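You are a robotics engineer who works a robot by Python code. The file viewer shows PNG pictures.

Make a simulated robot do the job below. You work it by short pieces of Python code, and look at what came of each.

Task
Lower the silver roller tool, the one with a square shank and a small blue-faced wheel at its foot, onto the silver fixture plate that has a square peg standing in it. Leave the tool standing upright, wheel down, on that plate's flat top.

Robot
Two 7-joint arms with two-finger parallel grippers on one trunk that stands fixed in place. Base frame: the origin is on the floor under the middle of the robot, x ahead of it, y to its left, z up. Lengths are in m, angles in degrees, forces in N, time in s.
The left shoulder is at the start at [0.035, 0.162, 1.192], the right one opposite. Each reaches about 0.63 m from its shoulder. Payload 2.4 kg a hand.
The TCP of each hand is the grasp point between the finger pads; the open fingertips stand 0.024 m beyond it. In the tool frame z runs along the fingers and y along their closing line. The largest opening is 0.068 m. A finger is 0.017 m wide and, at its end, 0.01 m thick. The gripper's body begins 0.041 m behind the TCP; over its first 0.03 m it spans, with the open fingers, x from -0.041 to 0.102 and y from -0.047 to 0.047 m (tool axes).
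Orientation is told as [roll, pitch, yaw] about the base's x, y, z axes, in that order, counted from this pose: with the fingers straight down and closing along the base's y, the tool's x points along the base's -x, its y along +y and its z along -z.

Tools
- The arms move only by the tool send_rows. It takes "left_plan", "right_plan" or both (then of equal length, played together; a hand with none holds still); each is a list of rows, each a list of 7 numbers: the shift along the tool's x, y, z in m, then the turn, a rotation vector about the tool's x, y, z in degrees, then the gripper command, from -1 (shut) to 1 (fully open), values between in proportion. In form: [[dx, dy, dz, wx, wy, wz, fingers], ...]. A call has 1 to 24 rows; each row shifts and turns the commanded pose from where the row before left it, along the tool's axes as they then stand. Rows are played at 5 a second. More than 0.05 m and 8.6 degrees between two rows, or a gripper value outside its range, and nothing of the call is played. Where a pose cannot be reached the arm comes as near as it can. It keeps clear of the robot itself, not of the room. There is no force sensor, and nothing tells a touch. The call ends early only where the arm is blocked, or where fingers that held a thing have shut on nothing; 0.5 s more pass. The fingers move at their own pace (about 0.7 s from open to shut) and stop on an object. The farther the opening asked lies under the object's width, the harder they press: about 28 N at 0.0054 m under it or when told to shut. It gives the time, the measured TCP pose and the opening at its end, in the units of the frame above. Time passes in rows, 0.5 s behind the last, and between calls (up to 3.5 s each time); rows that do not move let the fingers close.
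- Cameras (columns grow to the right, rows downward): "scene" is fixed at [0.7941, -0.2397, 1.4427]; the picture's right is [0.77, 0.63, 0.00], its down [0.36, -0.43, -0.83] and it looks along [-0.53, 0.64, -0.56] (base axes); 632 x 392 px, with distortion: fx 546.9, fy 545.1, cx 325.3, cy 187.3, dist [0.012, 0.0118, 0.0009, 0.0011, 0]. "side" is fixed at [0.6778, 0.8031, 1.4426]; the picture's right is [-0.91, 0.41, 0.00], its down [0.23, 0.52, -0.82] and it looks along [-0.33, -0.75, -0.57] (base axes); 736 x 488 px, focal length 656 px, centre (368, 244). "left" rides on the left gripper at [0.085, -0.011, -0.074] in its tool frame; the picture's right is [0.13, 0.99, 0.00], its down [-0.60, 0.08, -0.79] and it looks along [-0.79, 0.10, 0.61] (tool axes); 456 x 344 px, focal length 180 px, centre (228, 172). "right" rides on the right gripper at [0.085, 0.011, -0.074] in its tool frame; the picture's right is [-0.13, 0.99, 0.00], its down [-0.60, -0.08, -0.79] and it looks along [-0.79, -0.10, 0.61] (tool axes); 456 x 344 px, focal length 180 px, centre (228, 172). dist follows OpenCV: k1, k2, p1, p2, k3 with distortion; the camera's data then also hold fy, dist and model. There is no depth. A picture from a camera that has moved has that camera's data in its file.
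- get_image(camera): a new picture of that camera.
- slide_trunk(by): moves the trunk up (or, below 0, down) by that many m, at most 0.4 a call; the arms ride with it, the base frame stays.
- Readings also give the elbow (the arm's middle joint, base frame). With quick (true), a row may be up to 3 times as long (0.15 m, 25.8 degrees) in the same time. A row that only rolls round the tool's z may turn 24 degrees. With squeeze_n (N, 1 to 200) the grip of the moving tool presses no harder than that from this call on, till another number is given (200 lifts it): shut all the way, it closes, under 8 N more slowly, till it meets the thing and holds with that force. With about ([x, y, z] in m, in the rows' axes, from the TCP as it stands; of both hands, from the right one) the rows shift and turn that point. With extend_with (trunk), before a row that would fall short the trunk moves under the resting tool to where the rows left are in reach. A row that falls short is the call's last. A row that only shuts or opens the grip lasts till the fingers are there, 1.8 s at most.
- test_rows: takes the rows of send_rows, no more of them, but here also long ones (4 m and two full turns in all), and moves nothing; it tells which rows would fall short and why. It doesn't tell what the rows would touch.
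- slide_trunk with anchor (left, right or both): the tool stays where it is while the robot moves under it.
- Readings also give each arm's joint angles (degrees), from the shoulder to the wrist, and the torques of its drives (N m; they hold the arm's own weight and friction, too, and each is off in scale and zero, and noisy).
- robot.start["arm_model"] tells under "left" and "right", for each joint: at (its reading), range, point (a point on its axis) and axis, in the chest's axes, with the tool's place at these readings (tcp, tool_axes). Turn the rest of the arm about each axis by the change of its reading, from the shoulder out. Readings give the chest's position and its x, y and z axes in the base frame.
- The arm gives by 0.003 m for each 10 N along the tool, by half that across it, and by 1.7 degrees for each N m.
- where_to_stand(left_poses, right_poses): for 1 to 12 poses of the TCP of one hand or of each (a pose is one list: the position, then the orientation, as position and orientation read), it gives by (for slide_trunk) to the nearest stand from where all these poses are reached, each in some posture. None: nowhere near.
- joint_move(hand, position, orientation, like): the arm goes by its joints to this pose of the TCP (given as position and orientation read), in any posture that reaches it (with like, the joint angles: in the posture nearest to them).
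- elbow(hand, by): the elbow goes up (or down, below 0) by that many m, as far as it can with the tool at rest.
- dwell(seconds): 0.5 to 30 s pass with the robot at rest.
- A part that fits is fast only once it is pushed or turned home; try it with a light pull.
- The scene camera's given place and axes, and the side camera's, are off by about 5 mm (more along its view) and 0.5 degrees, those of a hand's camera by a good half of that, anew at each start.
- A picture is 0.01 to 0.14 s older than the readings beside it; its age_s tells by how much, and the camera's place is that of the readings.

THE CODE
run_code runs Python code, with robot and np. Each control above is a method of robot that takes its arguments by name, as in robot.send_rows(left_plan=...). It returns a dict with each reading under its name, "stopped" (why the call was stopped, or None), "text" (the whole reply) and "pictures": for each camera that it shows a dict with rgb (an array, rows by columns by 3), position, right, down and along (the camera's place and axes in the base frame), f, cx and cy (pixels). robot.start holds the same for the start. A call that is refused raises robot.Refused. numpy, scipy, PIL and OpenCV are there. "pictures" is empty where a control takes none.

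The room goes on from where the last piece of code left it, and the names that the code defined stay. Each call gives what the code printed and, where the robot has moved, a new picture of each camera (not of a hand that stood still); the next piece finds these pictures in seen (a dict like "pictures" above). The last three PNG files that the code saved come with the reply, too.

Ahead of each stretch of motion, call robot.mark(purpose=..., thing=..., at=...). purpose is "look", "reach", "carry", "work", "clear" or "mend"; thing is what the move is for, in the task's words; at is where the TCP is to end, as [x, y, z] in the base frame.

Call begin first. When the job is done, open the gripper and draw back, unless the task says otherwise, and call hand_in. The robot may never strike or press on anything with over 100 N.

Request:
begin()

```text
The code runs in /workdir/runs/start0.
t: 0.0
left_position: [0.3147, 0.3262, 1.0685]
left_orientation: [0.0, 0.0, 0.0]
left_opening: 0.068
left_joint angles: [-21.7, 111.1, 21.0, 105.1, 107.0, -79.6, 22.0]
left_joint torques: [5.6, 5.95, 4.19, -1.08, -0.02, 0.04, 0.02]
left_elbow: [0.099, 0.3802, 1.2662]
right_position: [0.3269, 0.0263, 1.1041]
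right_orientation: [0.0, 0.1, 0.0]
right_opening: 0.0679
right_joint angles: [98.1, 11.9, -76.9, 94.8, -84.4, 103.6, -96.0]
right_joint torques: [6.94, 0.55, 3.77, -0.69, -0.07, -0.05, -0.1]
right_elbow: [0.2697, -0.1858, 1.2181]
trunk travel left (down, up): [-0.406, 0.444]
chest position: [0.0196, 0.003, 1.1944]
chest axes: [[0.9979, 0.0003, -0.0652], [-0.0004, 1.0, -0.0021], [0.0652, 0.0021, 0.9979]]
at 0 s; pictures: scene, right, left, side
```

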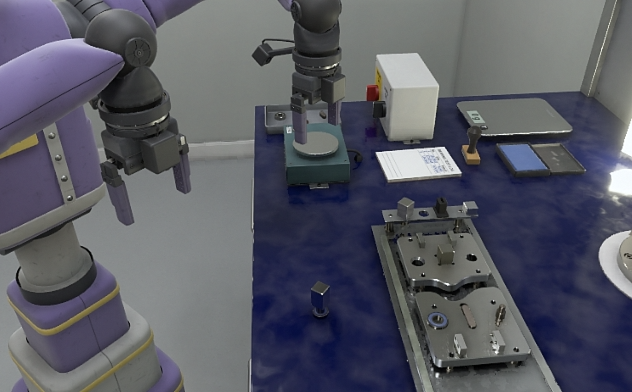

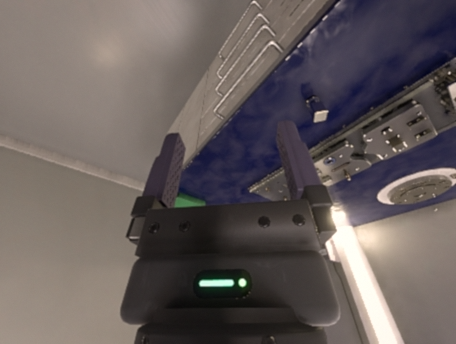

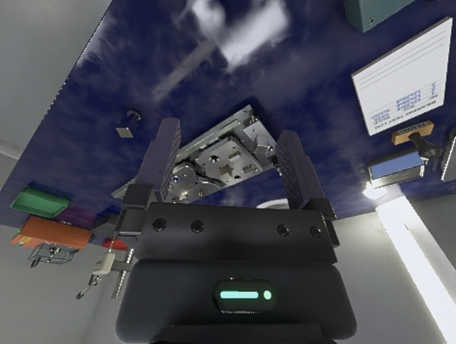

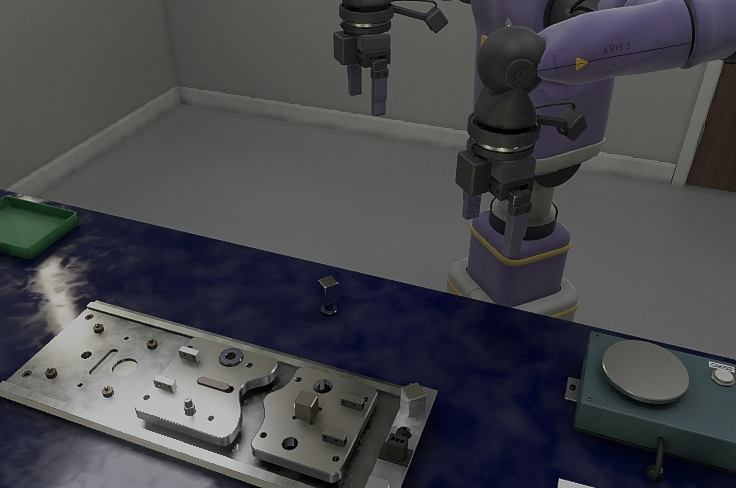

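```python
from PIL import Image
import cv2
P=robot.start['pictures']
for k,v in P.items(): print(k,{a:b for a,b in v.items() if a!='rgb'}, v['rgb'].shape)
def crop(pic,box,s,name):
    im=Image.fromarray(np.asarray(pic['rgb']).astype(np.uint8)).crop(box)
    im=im.resize((im.width*s,im.height*s),Image.LANCZOS); im.save(name)
crop(P['scene'],(290,180,560,392),4,'a.png')
crop(P['side'],(190,260,460,488),4,'b.png')
print(robot.start.keys())
print(robot.start['arm_model'])
```

```text
scene {'position': array([ 0.7941, -0.2397,  1.4427]), 'right': array([0.773 , 0.6345, 0.    ]), 'down': array([ 0.3556, -0.4333, -0.8281]), 'along': array([-0.5254,  0.6401, -0.5605]), 'f': 546.9, 'cx': 325.3, 'cy': 187.3, 'fy': 545.1, 'dist': array([0.012 , 0.0118, 0.0009, 0.0011, 0.    ]), 'model': 'radial', 'age_s': 0.048} (392, 632, 3)
right {'position': array([0.2416, 0.037 , 1.1782]), 'right': array([ 0.1275,  0.9918, -0.0017]), 'down': array([ 0.6051, -0.0764,  0.7925]), 'along': array([ 0.7859, -0.1021, -0.6099]), 'f': 180.1, 'cx': 228.0, 'cy': 172.0, 'age_s': 0.045} (344, 456, 3)
left {'position': array([0.23  , 0.3149, 1.1417]), 'right': array([-1.301e-01,  9.915e-01, -9.000e-04]), 'down': array([0.6022, 0.0798, 0.7943]), 'along': array([ 0.7877,  0.1028, -0.6075]), 'f': 180.1, 'cx': 228.0, 'cy': 172.0, 'age_s': 0.031} (344, 456, 3)
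side {'position': array([0.6778, 0.8031, 1.4426]), 'right': array([-0.9135,  0.4068,  0.    ]), 'down': array([ 0.2318,  0.5205, -0.8218]), 'along': array([-0.3343, -0.7507, -0.5698]), 'f': 656.1, 'cx': 368.0, 'cy': 244.0, 'age_s': 0.056} (488, 736, 3)
dict_keys(['stopped', 'text', 't', 'left_position', 'left_orientation', 'left_opening', 'left_joint angles', 'left_joint torques', 'left_elbow', 'right_position', 'right_orientation', 'right_opening', 'right_joint angles', 'right_joint torques', 'right_elbow', 'trunk travel left (down, up)', 'chest position', 'chest axes', 'pictures', 'arm_model'])
{'left': {'at': [-21.69, 111.12, 21.0, 105.05, 106.96, -79.63, 21.99], 'range': [[-66.0, 170.0], [-23.0, 147.0], [-147.0, 147.0], [2.0, 144.0], [-164.0, 164.0], [-115.0, 115.0], [-172.0, 172.0]], 'point': [[0.0147, 0.0986, 0.0003], [0.0147, 0.1597, 0.0004], [0.0241, 0.2266, 0.0246], [0.0721, 0.3793, 0.0803], [0.1474, 0.3761, 0.0804], [0.286, 0.3211, 0.0628], [0.2898, 0.3213, 0.008]], 'axis': [[0.0001, -1.0, -0.0021], [0.9308, 0.0009, -0.3655], [-0.1315, -0.9322, -0.3373], [0.0152, 0.3383, -0.9409], [-0.923, 0.3666, 0.1169], [-0.3722, -0.9277, -0.0296], [-0.0701, -0.0037, 0.9975]], 'slides': [False, False, False, False, False, False, False], 'tcp': [0.2976, 0.3217, -0.1028], 'tool_axes': [[-0.9975, -0.0011, -0.0701], [-0.0014, 1.0, 0.0036], [0.0701, 0.0037, -0.9975]]}, 'right': {'at': [98.05, 11.88, -76.86, 94.75, -84.42, 103.6, -95.99], 'range': [[-66.0, 170.0], [-23.0, 147.0], [-147.0, 147.0], [2.0, 144.0], [-164.0, 164.0], [-115.0, 115.0], [-172.0, 172.0]], 'point': [[0.0147, -0.1036, -0.0001], [0.0147, -0.1647, -0.0003], [0.0842, -0.1795, 0.0099], [0.2507, -0.1891, 0.0402], [0.2823, -0.1241, 0.0616], [0.295, 0.021, 0.0981], [0.2987, 0.0211, 0.0433]], 'axis': [[0.0001, -1.0, -0.0021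], [0.1444, 0.0021, -0.9895], [0.9684, -0.206, 0.1409], [-0.1869, -0.2245, 0.9564], [0.0846, 0.9662, 0.2434], [-0.9923, 0.1039, -0.0679], [0.0684, 0.0019, -0.9977]], 'slides': [False, False, False, False, False, False, False], 'tcp': [0.3063, 0.0213, -0.0675], 'tool_axes': [[-0.9977, -0.0004, -0.0684], [-0.0005, 1.0, 0.0019], [0.0684, 0.0019, -0.9977]]}}
at 0 s; pictures: a.png, b.png
```

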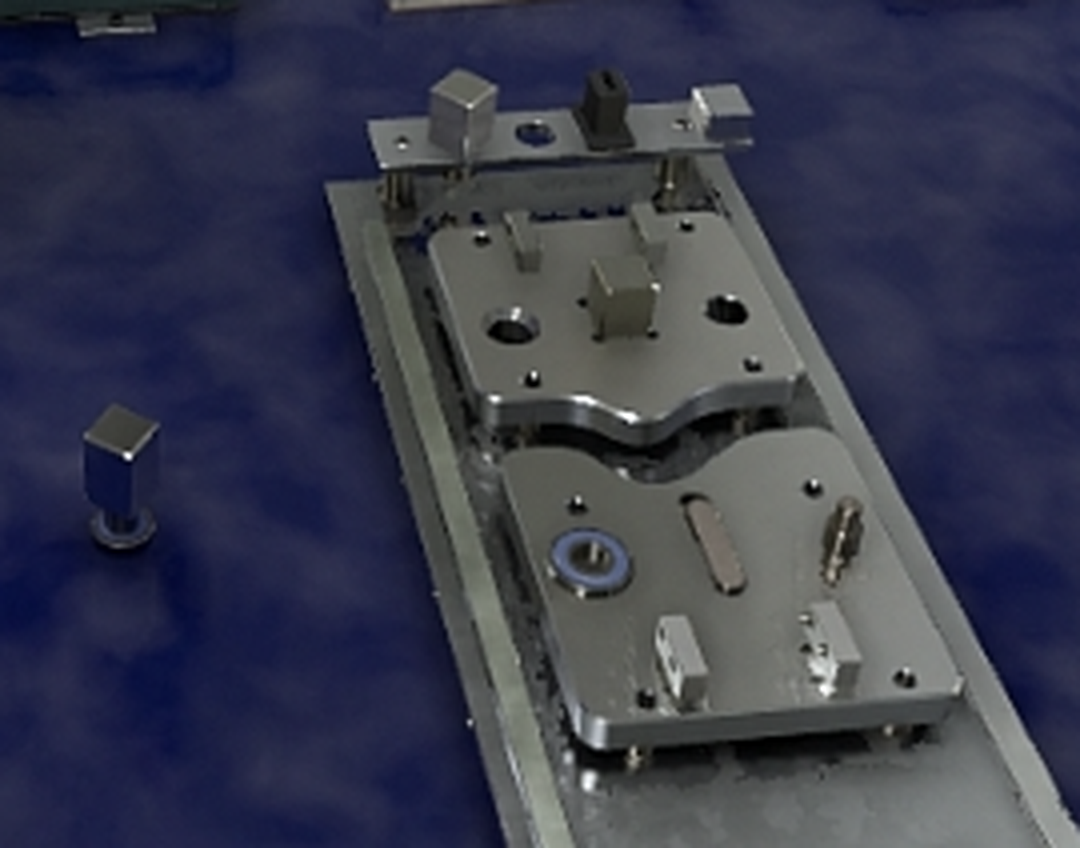

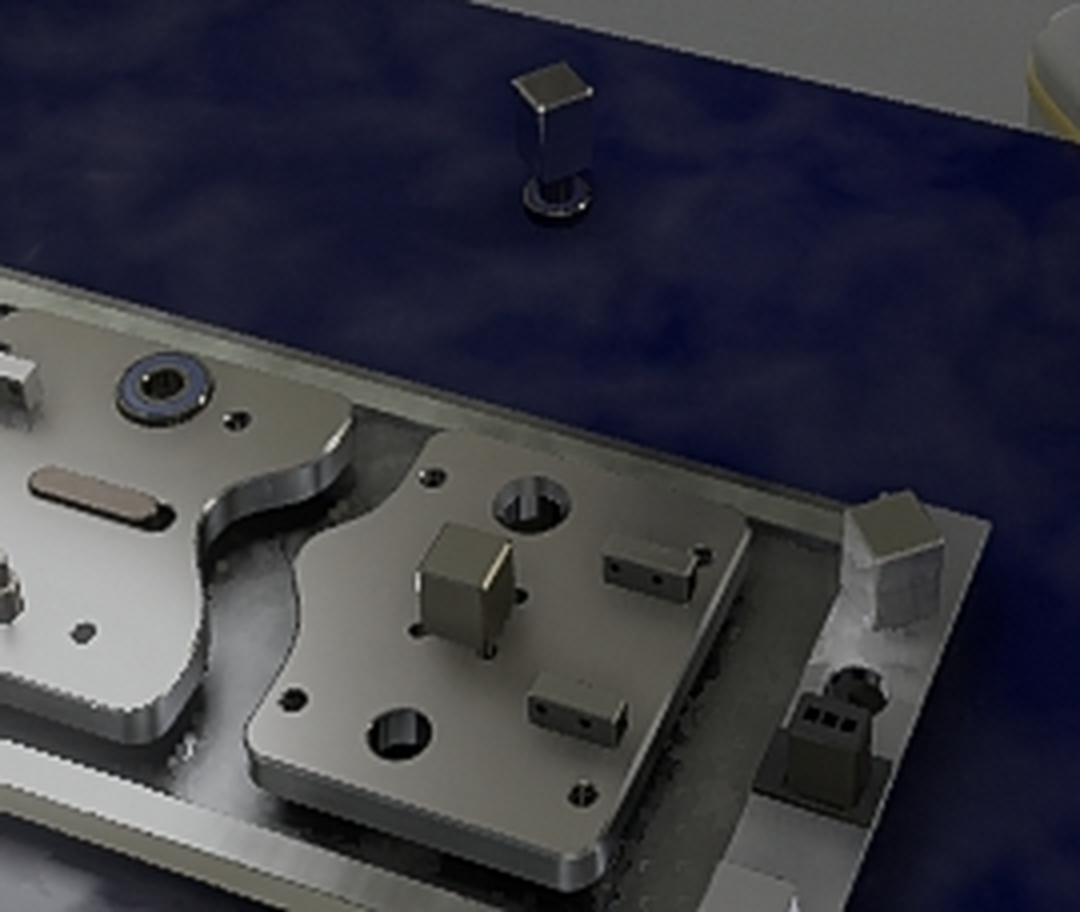

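```python
def avg(cam,n=6):
    ims=[]
    for i in range(n):
        r=robot.get_image(camera=cam); p=r['pictures'][cam]; ims.append(np.asarray(p['rgb']).astype(float))
    q=dict(p); q['rgb']=np.mean(ims,0); return q
A={c:avg(c) for c in ['scene','side','left','right']}
def cropg(pic,box,s,name,gain=1.0,gamma=1.0,grid=10):
    a=np.asarray(pic['rgb']).astype(float)
    a=np.clip(255*(np.clip(a*gain/255,0,1))**gamma,0,255).astype(np.uint8)
    x0,y0,x1,y1=box
    im=cv2.resize(a[y0:y1,x0:x1],None,fx=s,fy=s,interpolation=cv2.INTER_CUBIC)
    im=np.ascontiguousarray(im)
    if grid:
        for x in range((x0//grid+1)*grid,x1,grid):
            X=int((x-x0+0.5)*s); cv2.line(im,(X,0),(X,8),(255,255,0),1); cv2.putText(im,str(x),(X-12,20),0,0.35,(255,255,0),1)
        for y in range((y0//grid+1)*grid,y1,grid):
            Y=int((y-y0+0.5)*s); cv2.line(im,(0,Y),(8,Y),(255,255,0),1); cv2.putText(im,str(y),(10,Y+4),0,0.35,(255,255,0),1)
    Image.fromarray(im).save(name); return im
cropg(A['scene'],(295,270,345,330),16,'a.png',1.3,0.7)
cropg(A['side'],(304,266,354,326),16,'b.png',1.5,0.7)
cropg(A['right'],(290,80,350,140),14,'c.png',1.3,0.7)
```

```text
at 0 s; pictures: a.png, b.png, c.png
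```

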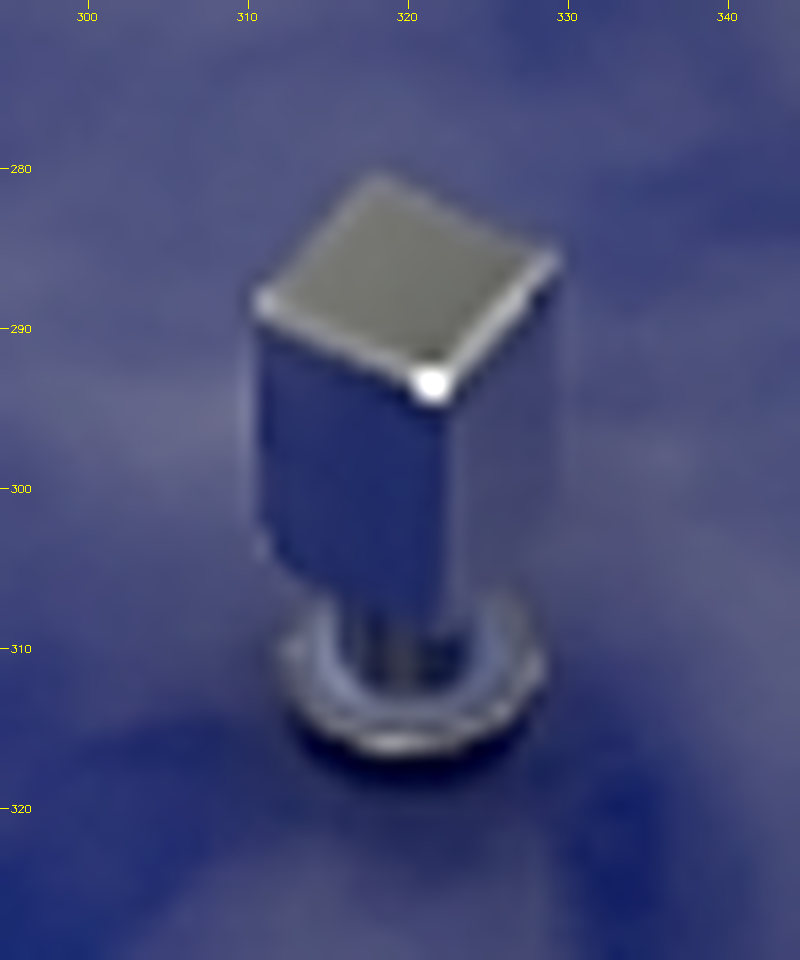

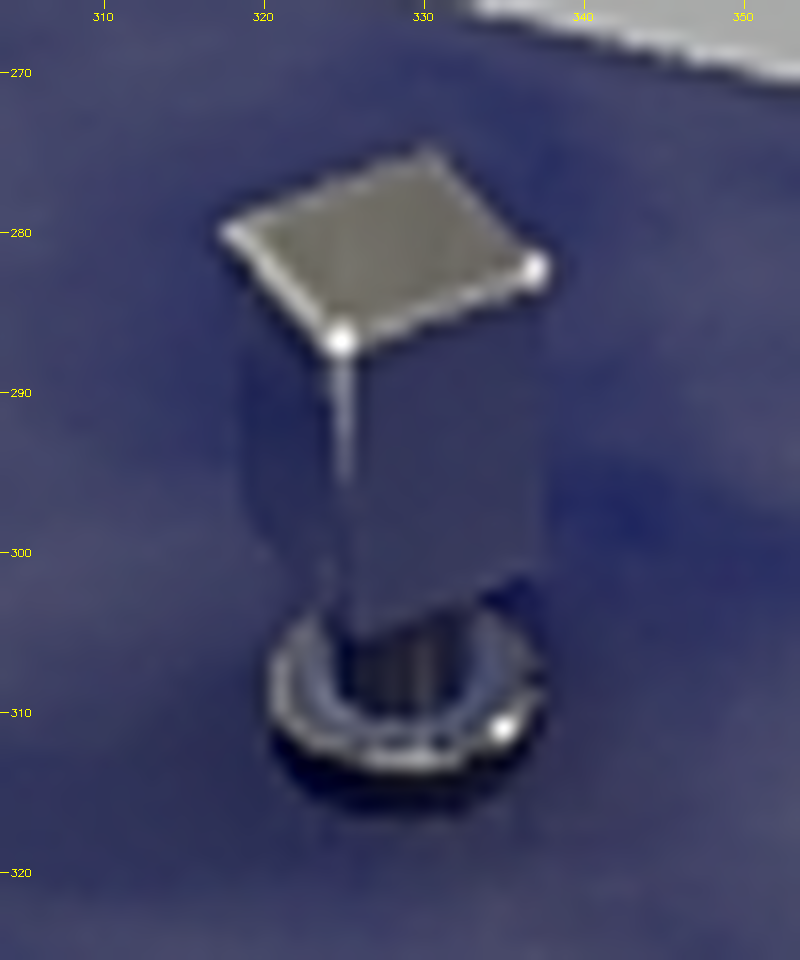

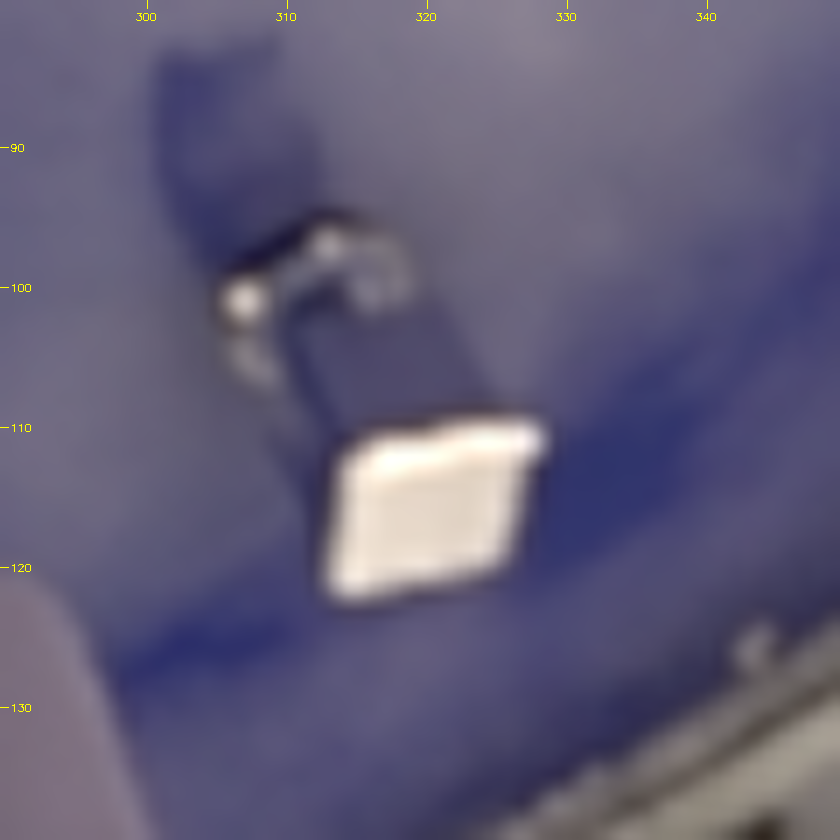

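```python
def ray(p,u,v):
    fy=p.get('fy',p['f'])
    if p.get('dist') is not None:
        K=np.array([[p['f'],0,p['cx']],[0,fy,p['cy']],[0,0,1]])
        x,y=cv2.undistortPoints(np.array([[[u,v]]],float),K,np.asarray(p['dist'],float))[0,0]
    else: x,y=(u-p['cx'])/p['f'],(v-p['cy'])/fy
    d=x*np.asarray(p['right'])+y*np.asarray(p['down'])+np.asarray(p['along'])
    return np.asarray(p['position'],float),d/np.linalg.norm(d)
def proj(p,X):
    X=np.atleast_2d(X)-p['position']
    x=X@p['right']/(X@p['along']); y=X@p['down']/(X@p['along'])
    if p.get('dist') is not None:
        k1,k2,p1,p2,k3=p['dist']; r2=x*x+y*y; k=1+k1*r2+k2*r2**2+k3*r2**3
        x,y=x*k+2*p1*x*y+p2*(r2+2*x*x), y*k+p1*(r2+2*y*y)+2*p2*x*y
    return np.c_[p['cx']+p['f']*x,p['cy']+p.get('fy',p['f'])*y]
def tri(obs):
    M=np.zeros((3,3));b=np.zeros(3);R=[ray(*o) for o in obs]
    for o,d in R:
        m=np.eye(3)-np.outer(d,d);M+=m;b+=m@o
    X=np.linalg.solve(M,b)
    return X,[round(float(np.linalg.norm(np.cross(X-o,d))),4) for o,d in R]
def onz(p,u,v,z):
    o,d=ray(p,u,v);return o+d*(z-o[2])/d[2]
np.set_printoptions(precision=4,suppress=True)
print(tri([(A['scene'],319.8,287),(A['side'],327.5,281),(A['right'],320,116)]))
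print(tri([(A['scene'],319.8,287),(A['side'],327.5,281)]))
print(tri([(A['scene'],320.2,310.2),(A['side'],328.8,307.8)]))
cropg(A['scene'],(385,215,505,305),9,'a.png',1.2,0.8)
cropg(A['side'],(240,355,390,488),7,'b.png',1.3,0.8)
cropg(A['left'],(100,90,290,210),6,'c.png',1.3,0.7)
```

```text
(array([0.4487, 0.1683, 0.9162]), [0.0017, 0.0038, 0.0036])
(array([0.4513, 0.1678, 0.919 ]), [0.0014, 0.0014])
(array([0.4513, 0.1684, 0.8741]), [0.0014, 0.0014])
at 0 s; pictures: a.png, b.png, c.png
```

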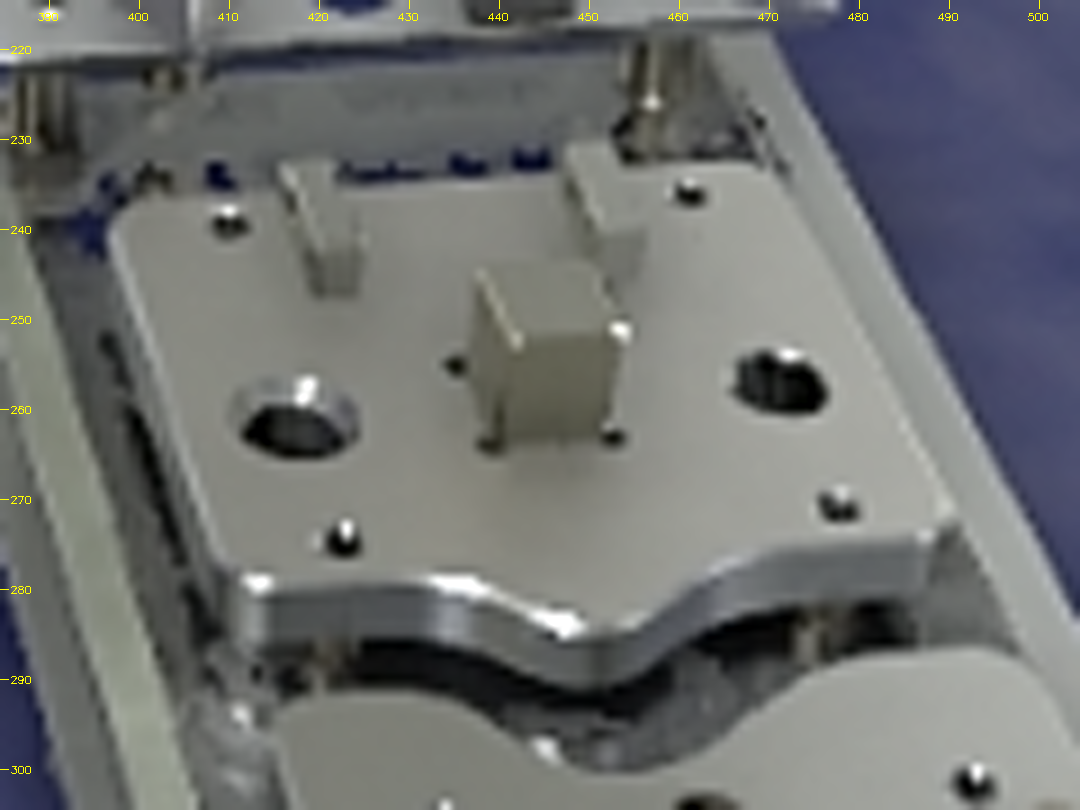

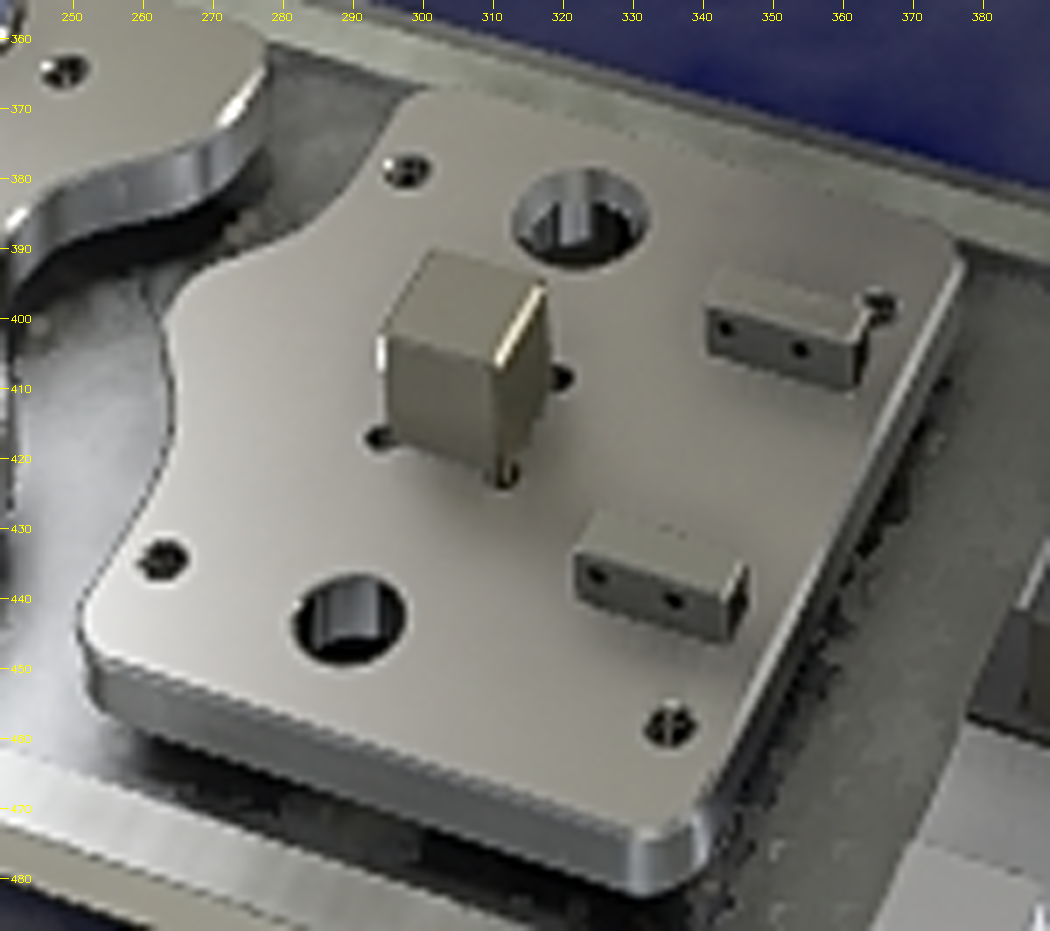

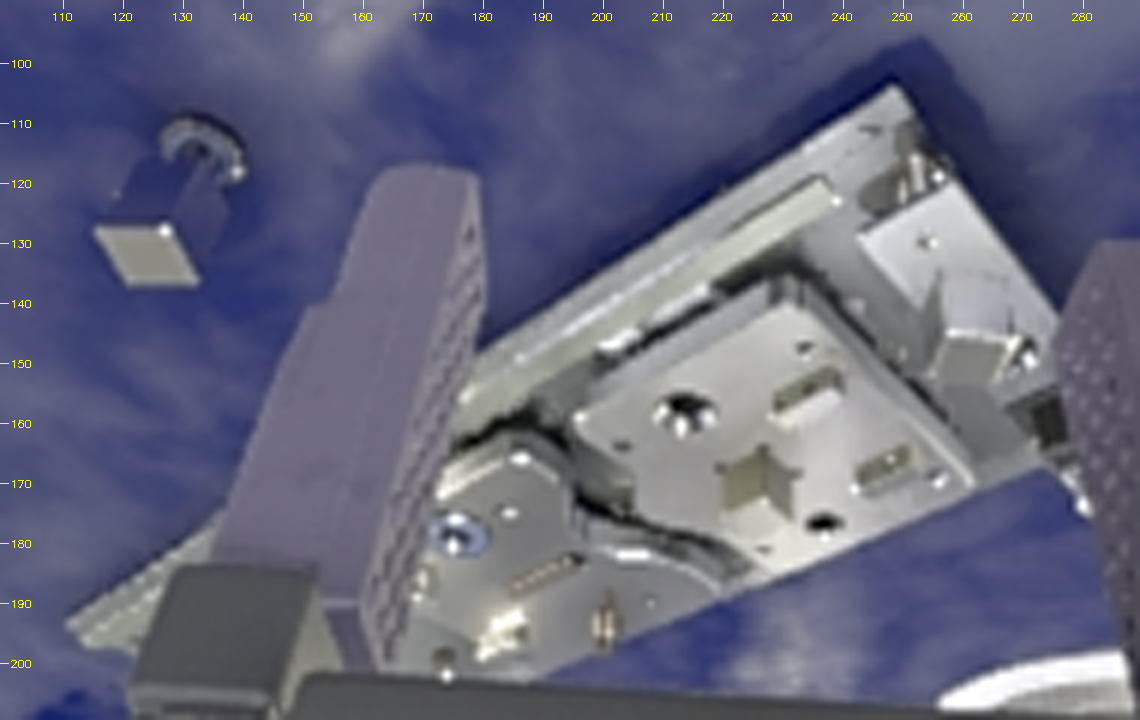

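```python
cs={'scene':[(318.1,280.3),(310.6,288.4),(321.6,293.6),(329.4,285.5)],
'side':[(317.7,279.9),(330.4,275.0),(337.3,282.2),(324.7,286.9)],
'left':[(115.3,127.5),(127.2,127.5),(133,136.8),(121,136.8)],
'right':[(314.2,111.5),(327.7,110.0),(325.4,119.7),(313.2,121.8)]}
for c,l in cs.items():
    X=np.array([onz(A[c],u,v,0.917) for u,v in l]); m=X.mean(0)
    print(c,m,[round(float(np.degrees(np.arctan2(*(x-m)[1::-1]))),1) for x in X],np.linalg.norm(X-np.roll(X,1,0),axis=1))
cropg(A['right'],(300,50,456,200),7,'a.png',1.3,0.7)
cropg(A['scene'],(400,275,550,375),7,'b.png',1.2,0.8)
cropg(A['side'],(120,325,290,455),6,'c.png',1.3,0.8)
```

```text
scene [0.4483 0.1701 0.917 ] [140.9, -127.8, -40.1, 51.2] [0.0184 0.0185 0.0177 0.0185]
side [0.4518 0.1663 0.917 ] [-33.9, -127.8, 144.5, 52.3] [0.0177 0.0192 0.0181 0.0186]
left [0.4397 0.1752 0.917 ] [-127.4, 144.0, 54.3, -37.8] [0.0189 0.0185 0.019  0.0197]
right [0.4434 0.1676 0.917 ] [-130.1, 137.5, 50.7, -37.8] [0.0214 0.0213 0.0194 0.0199]
at 0 s; pictures: a.png, b.png, c.png
```

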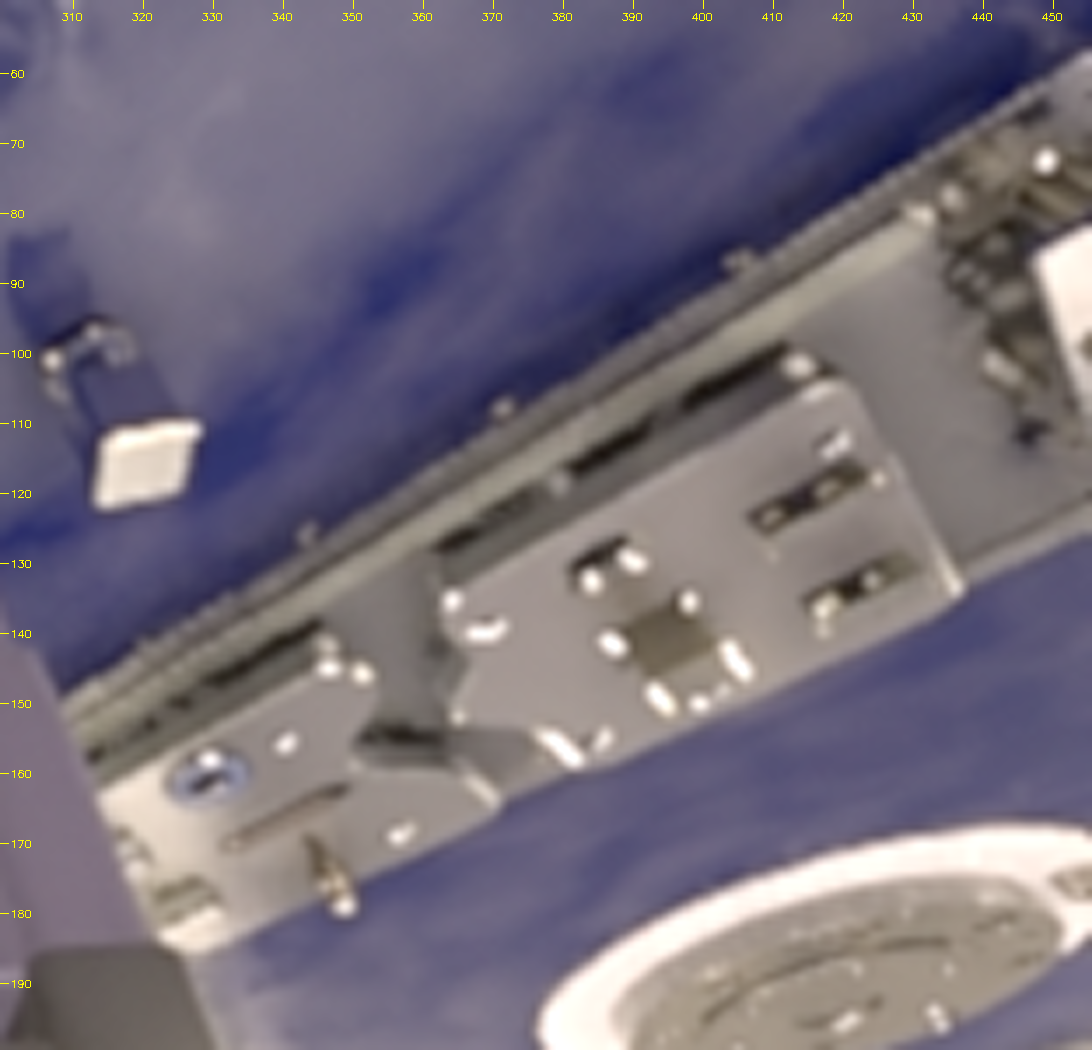

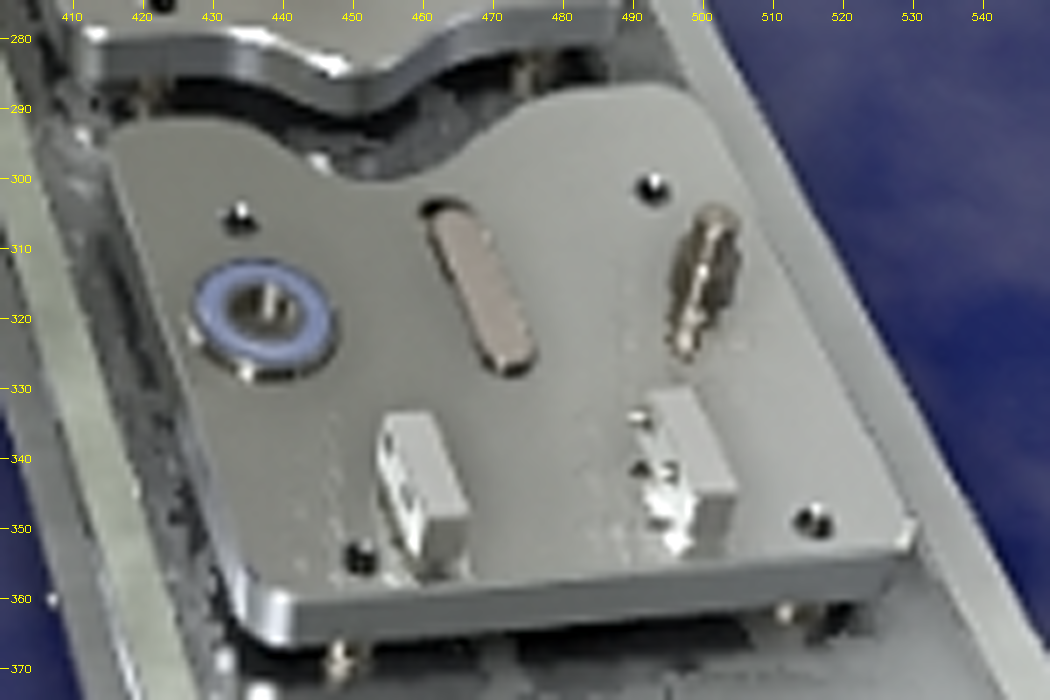

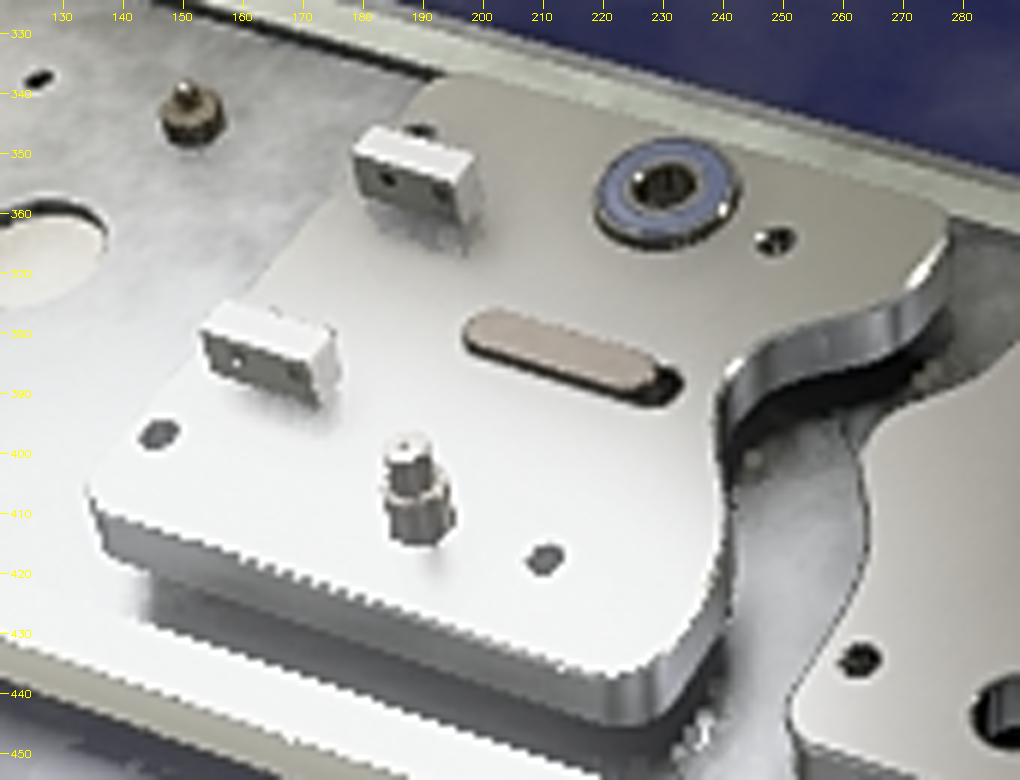

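```python
from scipy.spatial.transform import Rotation as Rot
R0=np.diag([-1.,1,-1])
def Rof(o): return Rot.from_euler('xyz',o,degrees=True).as_matrix()@R0
def tips(pos,ori,op):
    R=Rof(ori); return np.array([np.asarray(pos)+R@np.array([sx*0.0085,sy*(op/2+t),0.024]) for sy in(-1,1) for t in (0,0.01) for sx in (-1,1)])
S=robot.start
def over(pic,box,s,name,X,gain=1.3,gamma=0.8):
    im=cropg(pic,box,s,name,gain,gamma)
    for i,(u,v) in enumerate(proj(pic,X)):
        c=(int((u-box[0]+.5)*s),int((v-box[1]+.5)*s)); cv2.circle(im,c,2,(255,0,0),-1); cv2.putText(im,str(i),c,0,0.4,(0,255,0),1)
    Image.fromarray(im).save(name); return im
TL=tips(S['left_position'],S['left_orientation'],.068);TR=tips(S['right_position'],S['right_orientation'],.068)
a=over(A['scene'],(100,160,200,230),10,'a.png',TR)
b=over(A['scene'],(270,95,370,155),10,'a.png',TL)
Image.fromarray(np.vstack([a,b])).save('a.png')
a=over(A['side'],(320,65,420,125),10,'b.png',TR,1.8)
b=over(A['side'],(445,190,545,265),10,'b.png',TL,1.8)
Image.fromarray(np.vstack([a,b])).save('b.png')
a=over(A['left'],(130,100,330,200),6,'c.png',TL)
b=over(A['right'],(130,100,330,200),6,'c.png',TR)
Image.fromarray(np.vstack([a,b])).save('c.png')
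```

```text
at 0 s; pictures: a.png, b.png, c.png
```

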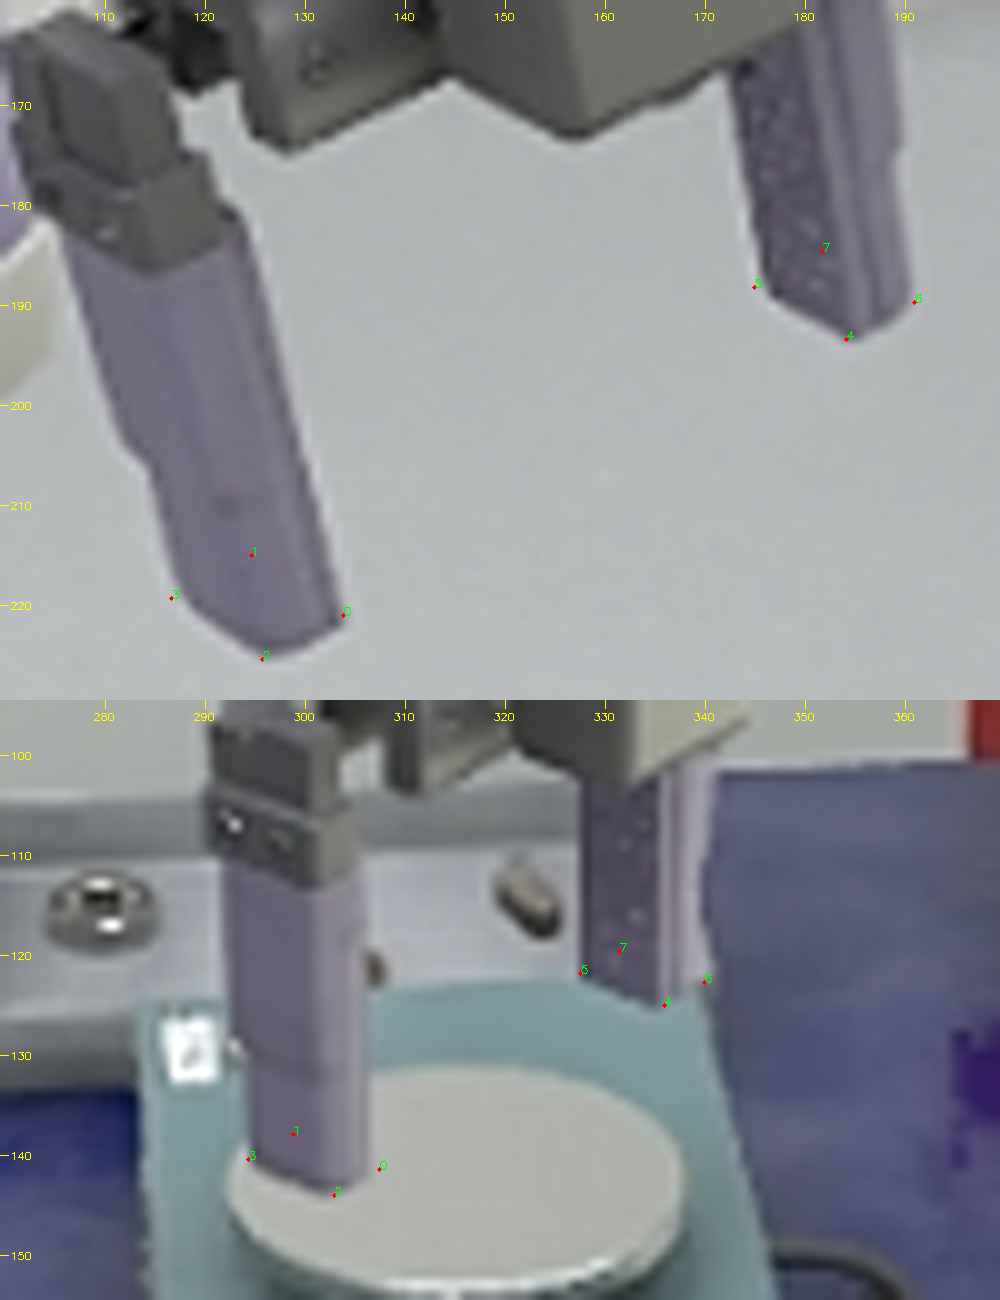

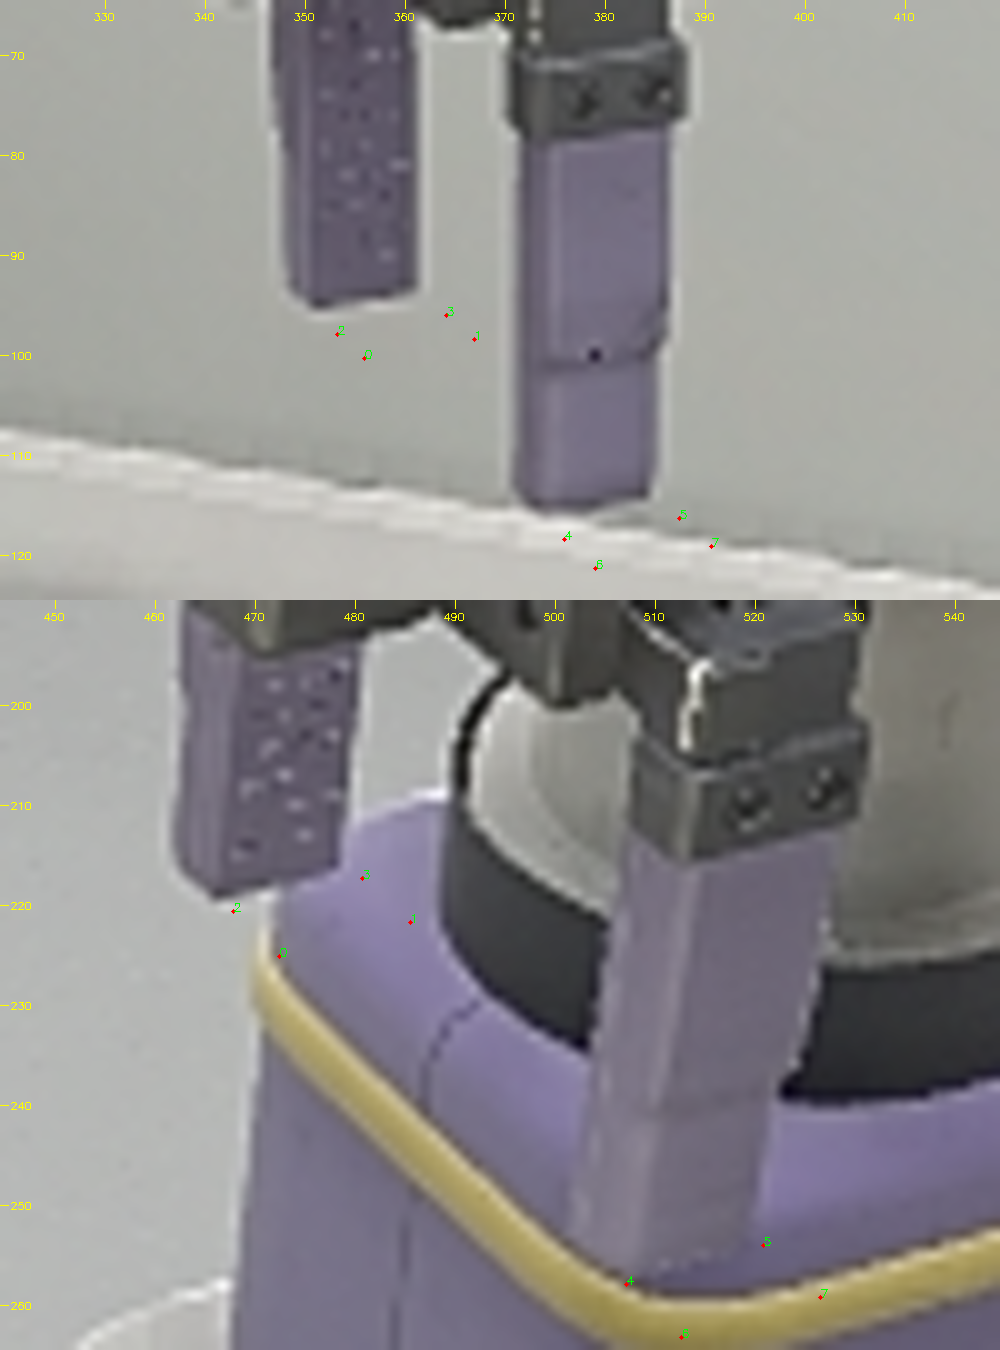

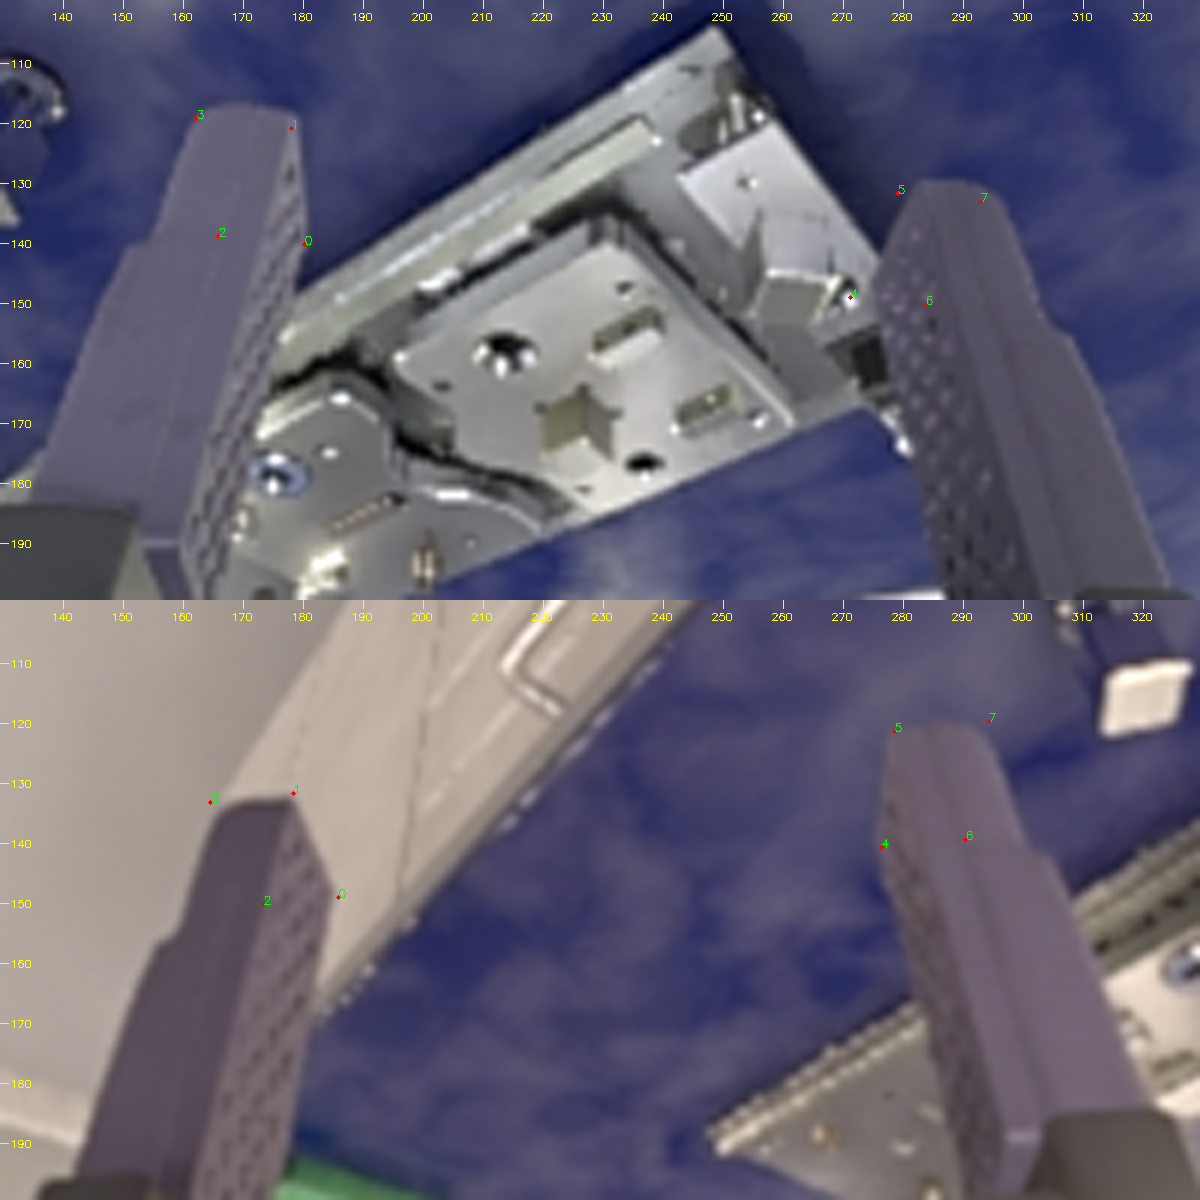

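```python
from scipy.optimize import least_squares
obs={ # name: {cam:(u,v)}
'A':dict(scene=(410,239),side=(364.8,398.2),left=(233.8,147.2)),
'B':dict(scene=(461.2,235.8),side=(335.2,458.2),left=(256,169)),
'C':dict(scene=(422.7,274.3),side=(297.7,378.8),left=(203.3,163.7)),
'D':dict(scene=(477.8,270.4),side=(262.9,434.4),left=(227,181)),
'H1':dict(scene=(417.4,260.7),side=(322.5,385.7),left=(213.8,158.4),right=(386.6,131)),
'H2':dict(scene=(471.4,256.9),side=(289.5,442.9),left=(237,176.8)),
'E':dict(scene=(433.9,305.6),side=(248.7,364.6),left=(184.5,174.6),right=(340.4,155.6)),
'F':dict(scene=(492.9,301.3),side=(210.3,417.6),left=(208,189.8),right=(356.9,168.7)),
'G':dict(scene=(515.8,348.9),side=(146,396.7)),
'brg':dict(scene=(437.3,318.9),side=(230.5,355.6),left=(175.7,178.6),right=(329.2,160.3)),
't0':dict(scene=(318.1,280.3),side=(337.3,282.2),left=(127.2,127.5),right=(327.7,110.2)),
't1':dict(scene=(310.6,288.4),side=(330.4,275.0),left=(115.3,127.5),right=(314.4,111.8)),
't2':dict(scene=(321.8,293.6),side=(317.7,279.9),left=(121,136.8),right=(313.4,121.6)),
't3':dict(scene=(329.4,285.5),side=(324.7,286.9),left=(133,136.8),right=(325.2,119.5)),
'wh':dict(scene=(320.2,310.2),side=(328.8,307.8)),
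}
known=[('scene',TR[0],(134,221.7)),('scene',TR[2],(126.3,225.8)),('scene',TR[3],(117.5,219.7)),('scene',TR[4],(184.8,193.8)),('scene',TR[5],(175.8,188.6)),('scene',TR[6],(191.3,190)),
('scene',TL[0],(307,141.6)),('scene',TL[2],(303,144.1)),('scene',TL[3],(294.4,140.6)),('scene',TL[4],(336,125.2)),('scene',TL[5],(327.7,122)),
('side',TR[0],(351,95.5)),('side',TR[1],(361.6,93.6)),('side',TR[6],(374,116.3)),('side',TR[7],(385.2,114.2)),
('side',TL[0],(466,219.7)),('side',TL[1],(478.8,216.3)),('side',TL[2],(461.4,215.3)),('side',TL[6],(506.3,257.8)),('side',TL[7],(520,254)),
('left',TL[1],(179,118)),('left',TL[0],(181,137)),('left',TL[5],(282.3,129)),('left',TL[4],(274.8,146)),
('right',TR[1],(178,132)),('right',TR[0],(185.3,148.5)),('right',TR[5],(278,121)),('right',TR[4],(276,140))]
cams=['scene','side','left','right']
def corr(p,c):
    q=dict(p); B=np.c_[p['right'],p['down'],p['along']]
    q['position']=np.asarray(p['position'])+B@c[:3]
    B2=B@Rot.from_rotvec(c[3:]).as_matrix()
    q['right'],q['down'],q['along']=B2.T; return q
names=list(obs)
X0=np.array([tri([(A[c],*uv) for c,uv in obs[n].items()])[0] for n in names])
def res(x):
    C={c:x[6*i:6*i+6] for i,c in enumerate(cams)}; Q={c:corr(A[c],C[c]) for c in cams}; X=x[24:].reshape(-1,3); r=[]
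    for n,Xi in zip(names,X):
        for c,uv in obs[n].items(): r+=list((proj(Q[c],Xi)[0]-uv)/0.4)
    for c,Xi,uv in known: r+=list((proj(Q[c],Xi)[0]-uv)/(0.8 if c in('scene','side') else 1.5))
    for c in cams:
        k=1 if c in('scene','side') else .6
        r+=list(C[c][:3]/(np.array([.004,.004,.007])*k))+list(C[c][3:]/(np.radians(.5)*k))
    z=X[:6,2]; r+=list((z-z.mean())/0.0004)
    return np.array(r)
sol=least_squares(res,np.r_[np.zeros(24),X0.ravel()],x_scale=0.01)
C={c:sol.x[6*i:6*i+6] for i,c in enumerate(cams)}; Q={c:corr(A[c],C[c]) for c in cams}
XP=dict(zip(names,sol.x[24:].reshape(-1,3)))
print(sol.cost,len(sol.fun),np.abs(sol.fun).max())
for c in cams: print(c,C[c][:3],np.degrees(C[c][3:]))
for n in names: print(n,XP[n])
T=np.array([XP['t%d'%i] for i in range(4)]);m=T.mean(0);print(m,[np.degrees(np.arctan2(*(x-m)[1::-1])) for x in T],np.linalg.norm(T-np.roll(T,1,0),axis=1))
zp=np.mean([XP[n][2] for n in names[:6]])
def ortho(p,z,cx,cy,h=0.08,n=640):
    g=np.linspace(h,-h,n); xx,yy=np.meshgrid(cx+g,cy+g,indexing='ij')
    uv=proj(p,np.c_[xx.ravel(),yy.ravel(),np.full(n*n,z)]).astype(np.float32).reshape(n,n,2)
    im=cv2.remap(np.asarray(p['rgb']).astype(np.float32),uv[...,0],uv[...,1],cv2.INTER_CUBIC)
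    im=np.ascontiguousarray(np.clip(255*np.clip(im*1.2/255,0,1)**.8,0,255).astype(np.uint8))
    for x in np.arange(np.ceil((cx-h)*50)/50,cx+h,0.02):
        r=int((cx+h-x)/(2*h)*n); cv2.line(im,(0,r),(10,r),(255,255,0)); cv2.putText(im,'%.2f'%x,(12,r+4),0,.4,(255,255,0))
    for y in np.arange(np.ceil((cy-h)*50)/50,cy+h,0.02):
        r=int((cy+h-y)/(2*h)*n); cv2.line(im,(r,0),(r,10),(255,255,0)); cv2.putText(im,'%.2f'%y,(r-12,22),0,.4,(255,255,0))
    return im
pc=np.mean([XP[n] for n in 'ABCD'],0);print(pc)
Image.fromarray(np.hstack([ortho(Q[c],zp,pc[0],pc[1],0.09) for c in('scene','side')])).save('a.png')
```

```text
25.26585985453772 188 1.870563653435795
scene [ 0.0021 -0.0016 -0.0044] [-0.1379 -0.1299  0.089 ]
side [0.0052 0.003  0.0026] [-0.2038  0.148   0.0363]
left [-0.0017  0.0016  0.0019] [0.0103 0.2524 0.0244]
right [ 0.0002  0.0006 -0.0014] [ 0.0633  0.2571 -0.1349]
A [0.4758 0.3582 0.8935]
B [0.5341 0.4171 0.8935]
C [0.533  0.3015 0.8935]
D [0.5908 0.3599 0.8935]
H1 [0.5117 0.3224 0.8937]
H2 [0.5696 0.3811 0.8935]
E [0.5771 0.2581 0.8939]
F [0.635  0.3166 0.8938]
G [0.6923 0.2591 0.8935]
brg [0.5929 0.2377 0.8958]
t0 [0.4359 0.1808 0.9127]
t1 [0.4381 0.1618 0.912 ]
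t2 [0.457  0.1643 0.9123]
t3 [0.4547 0.1833 0.9126]
wh [0.4463 0.1727 0.8669]
[0.4464 0.1725 0.9124] [np.float64(141.82940800658565), np.float64(-127.50240394955742), np.float64(-37.88322433254415), np.float64(52.443750289874785)] [0.0189 0.0192 0.019  0.0191]
[0.5334 0.3592 0.8935]
at 0 s; pictures: a.png
```

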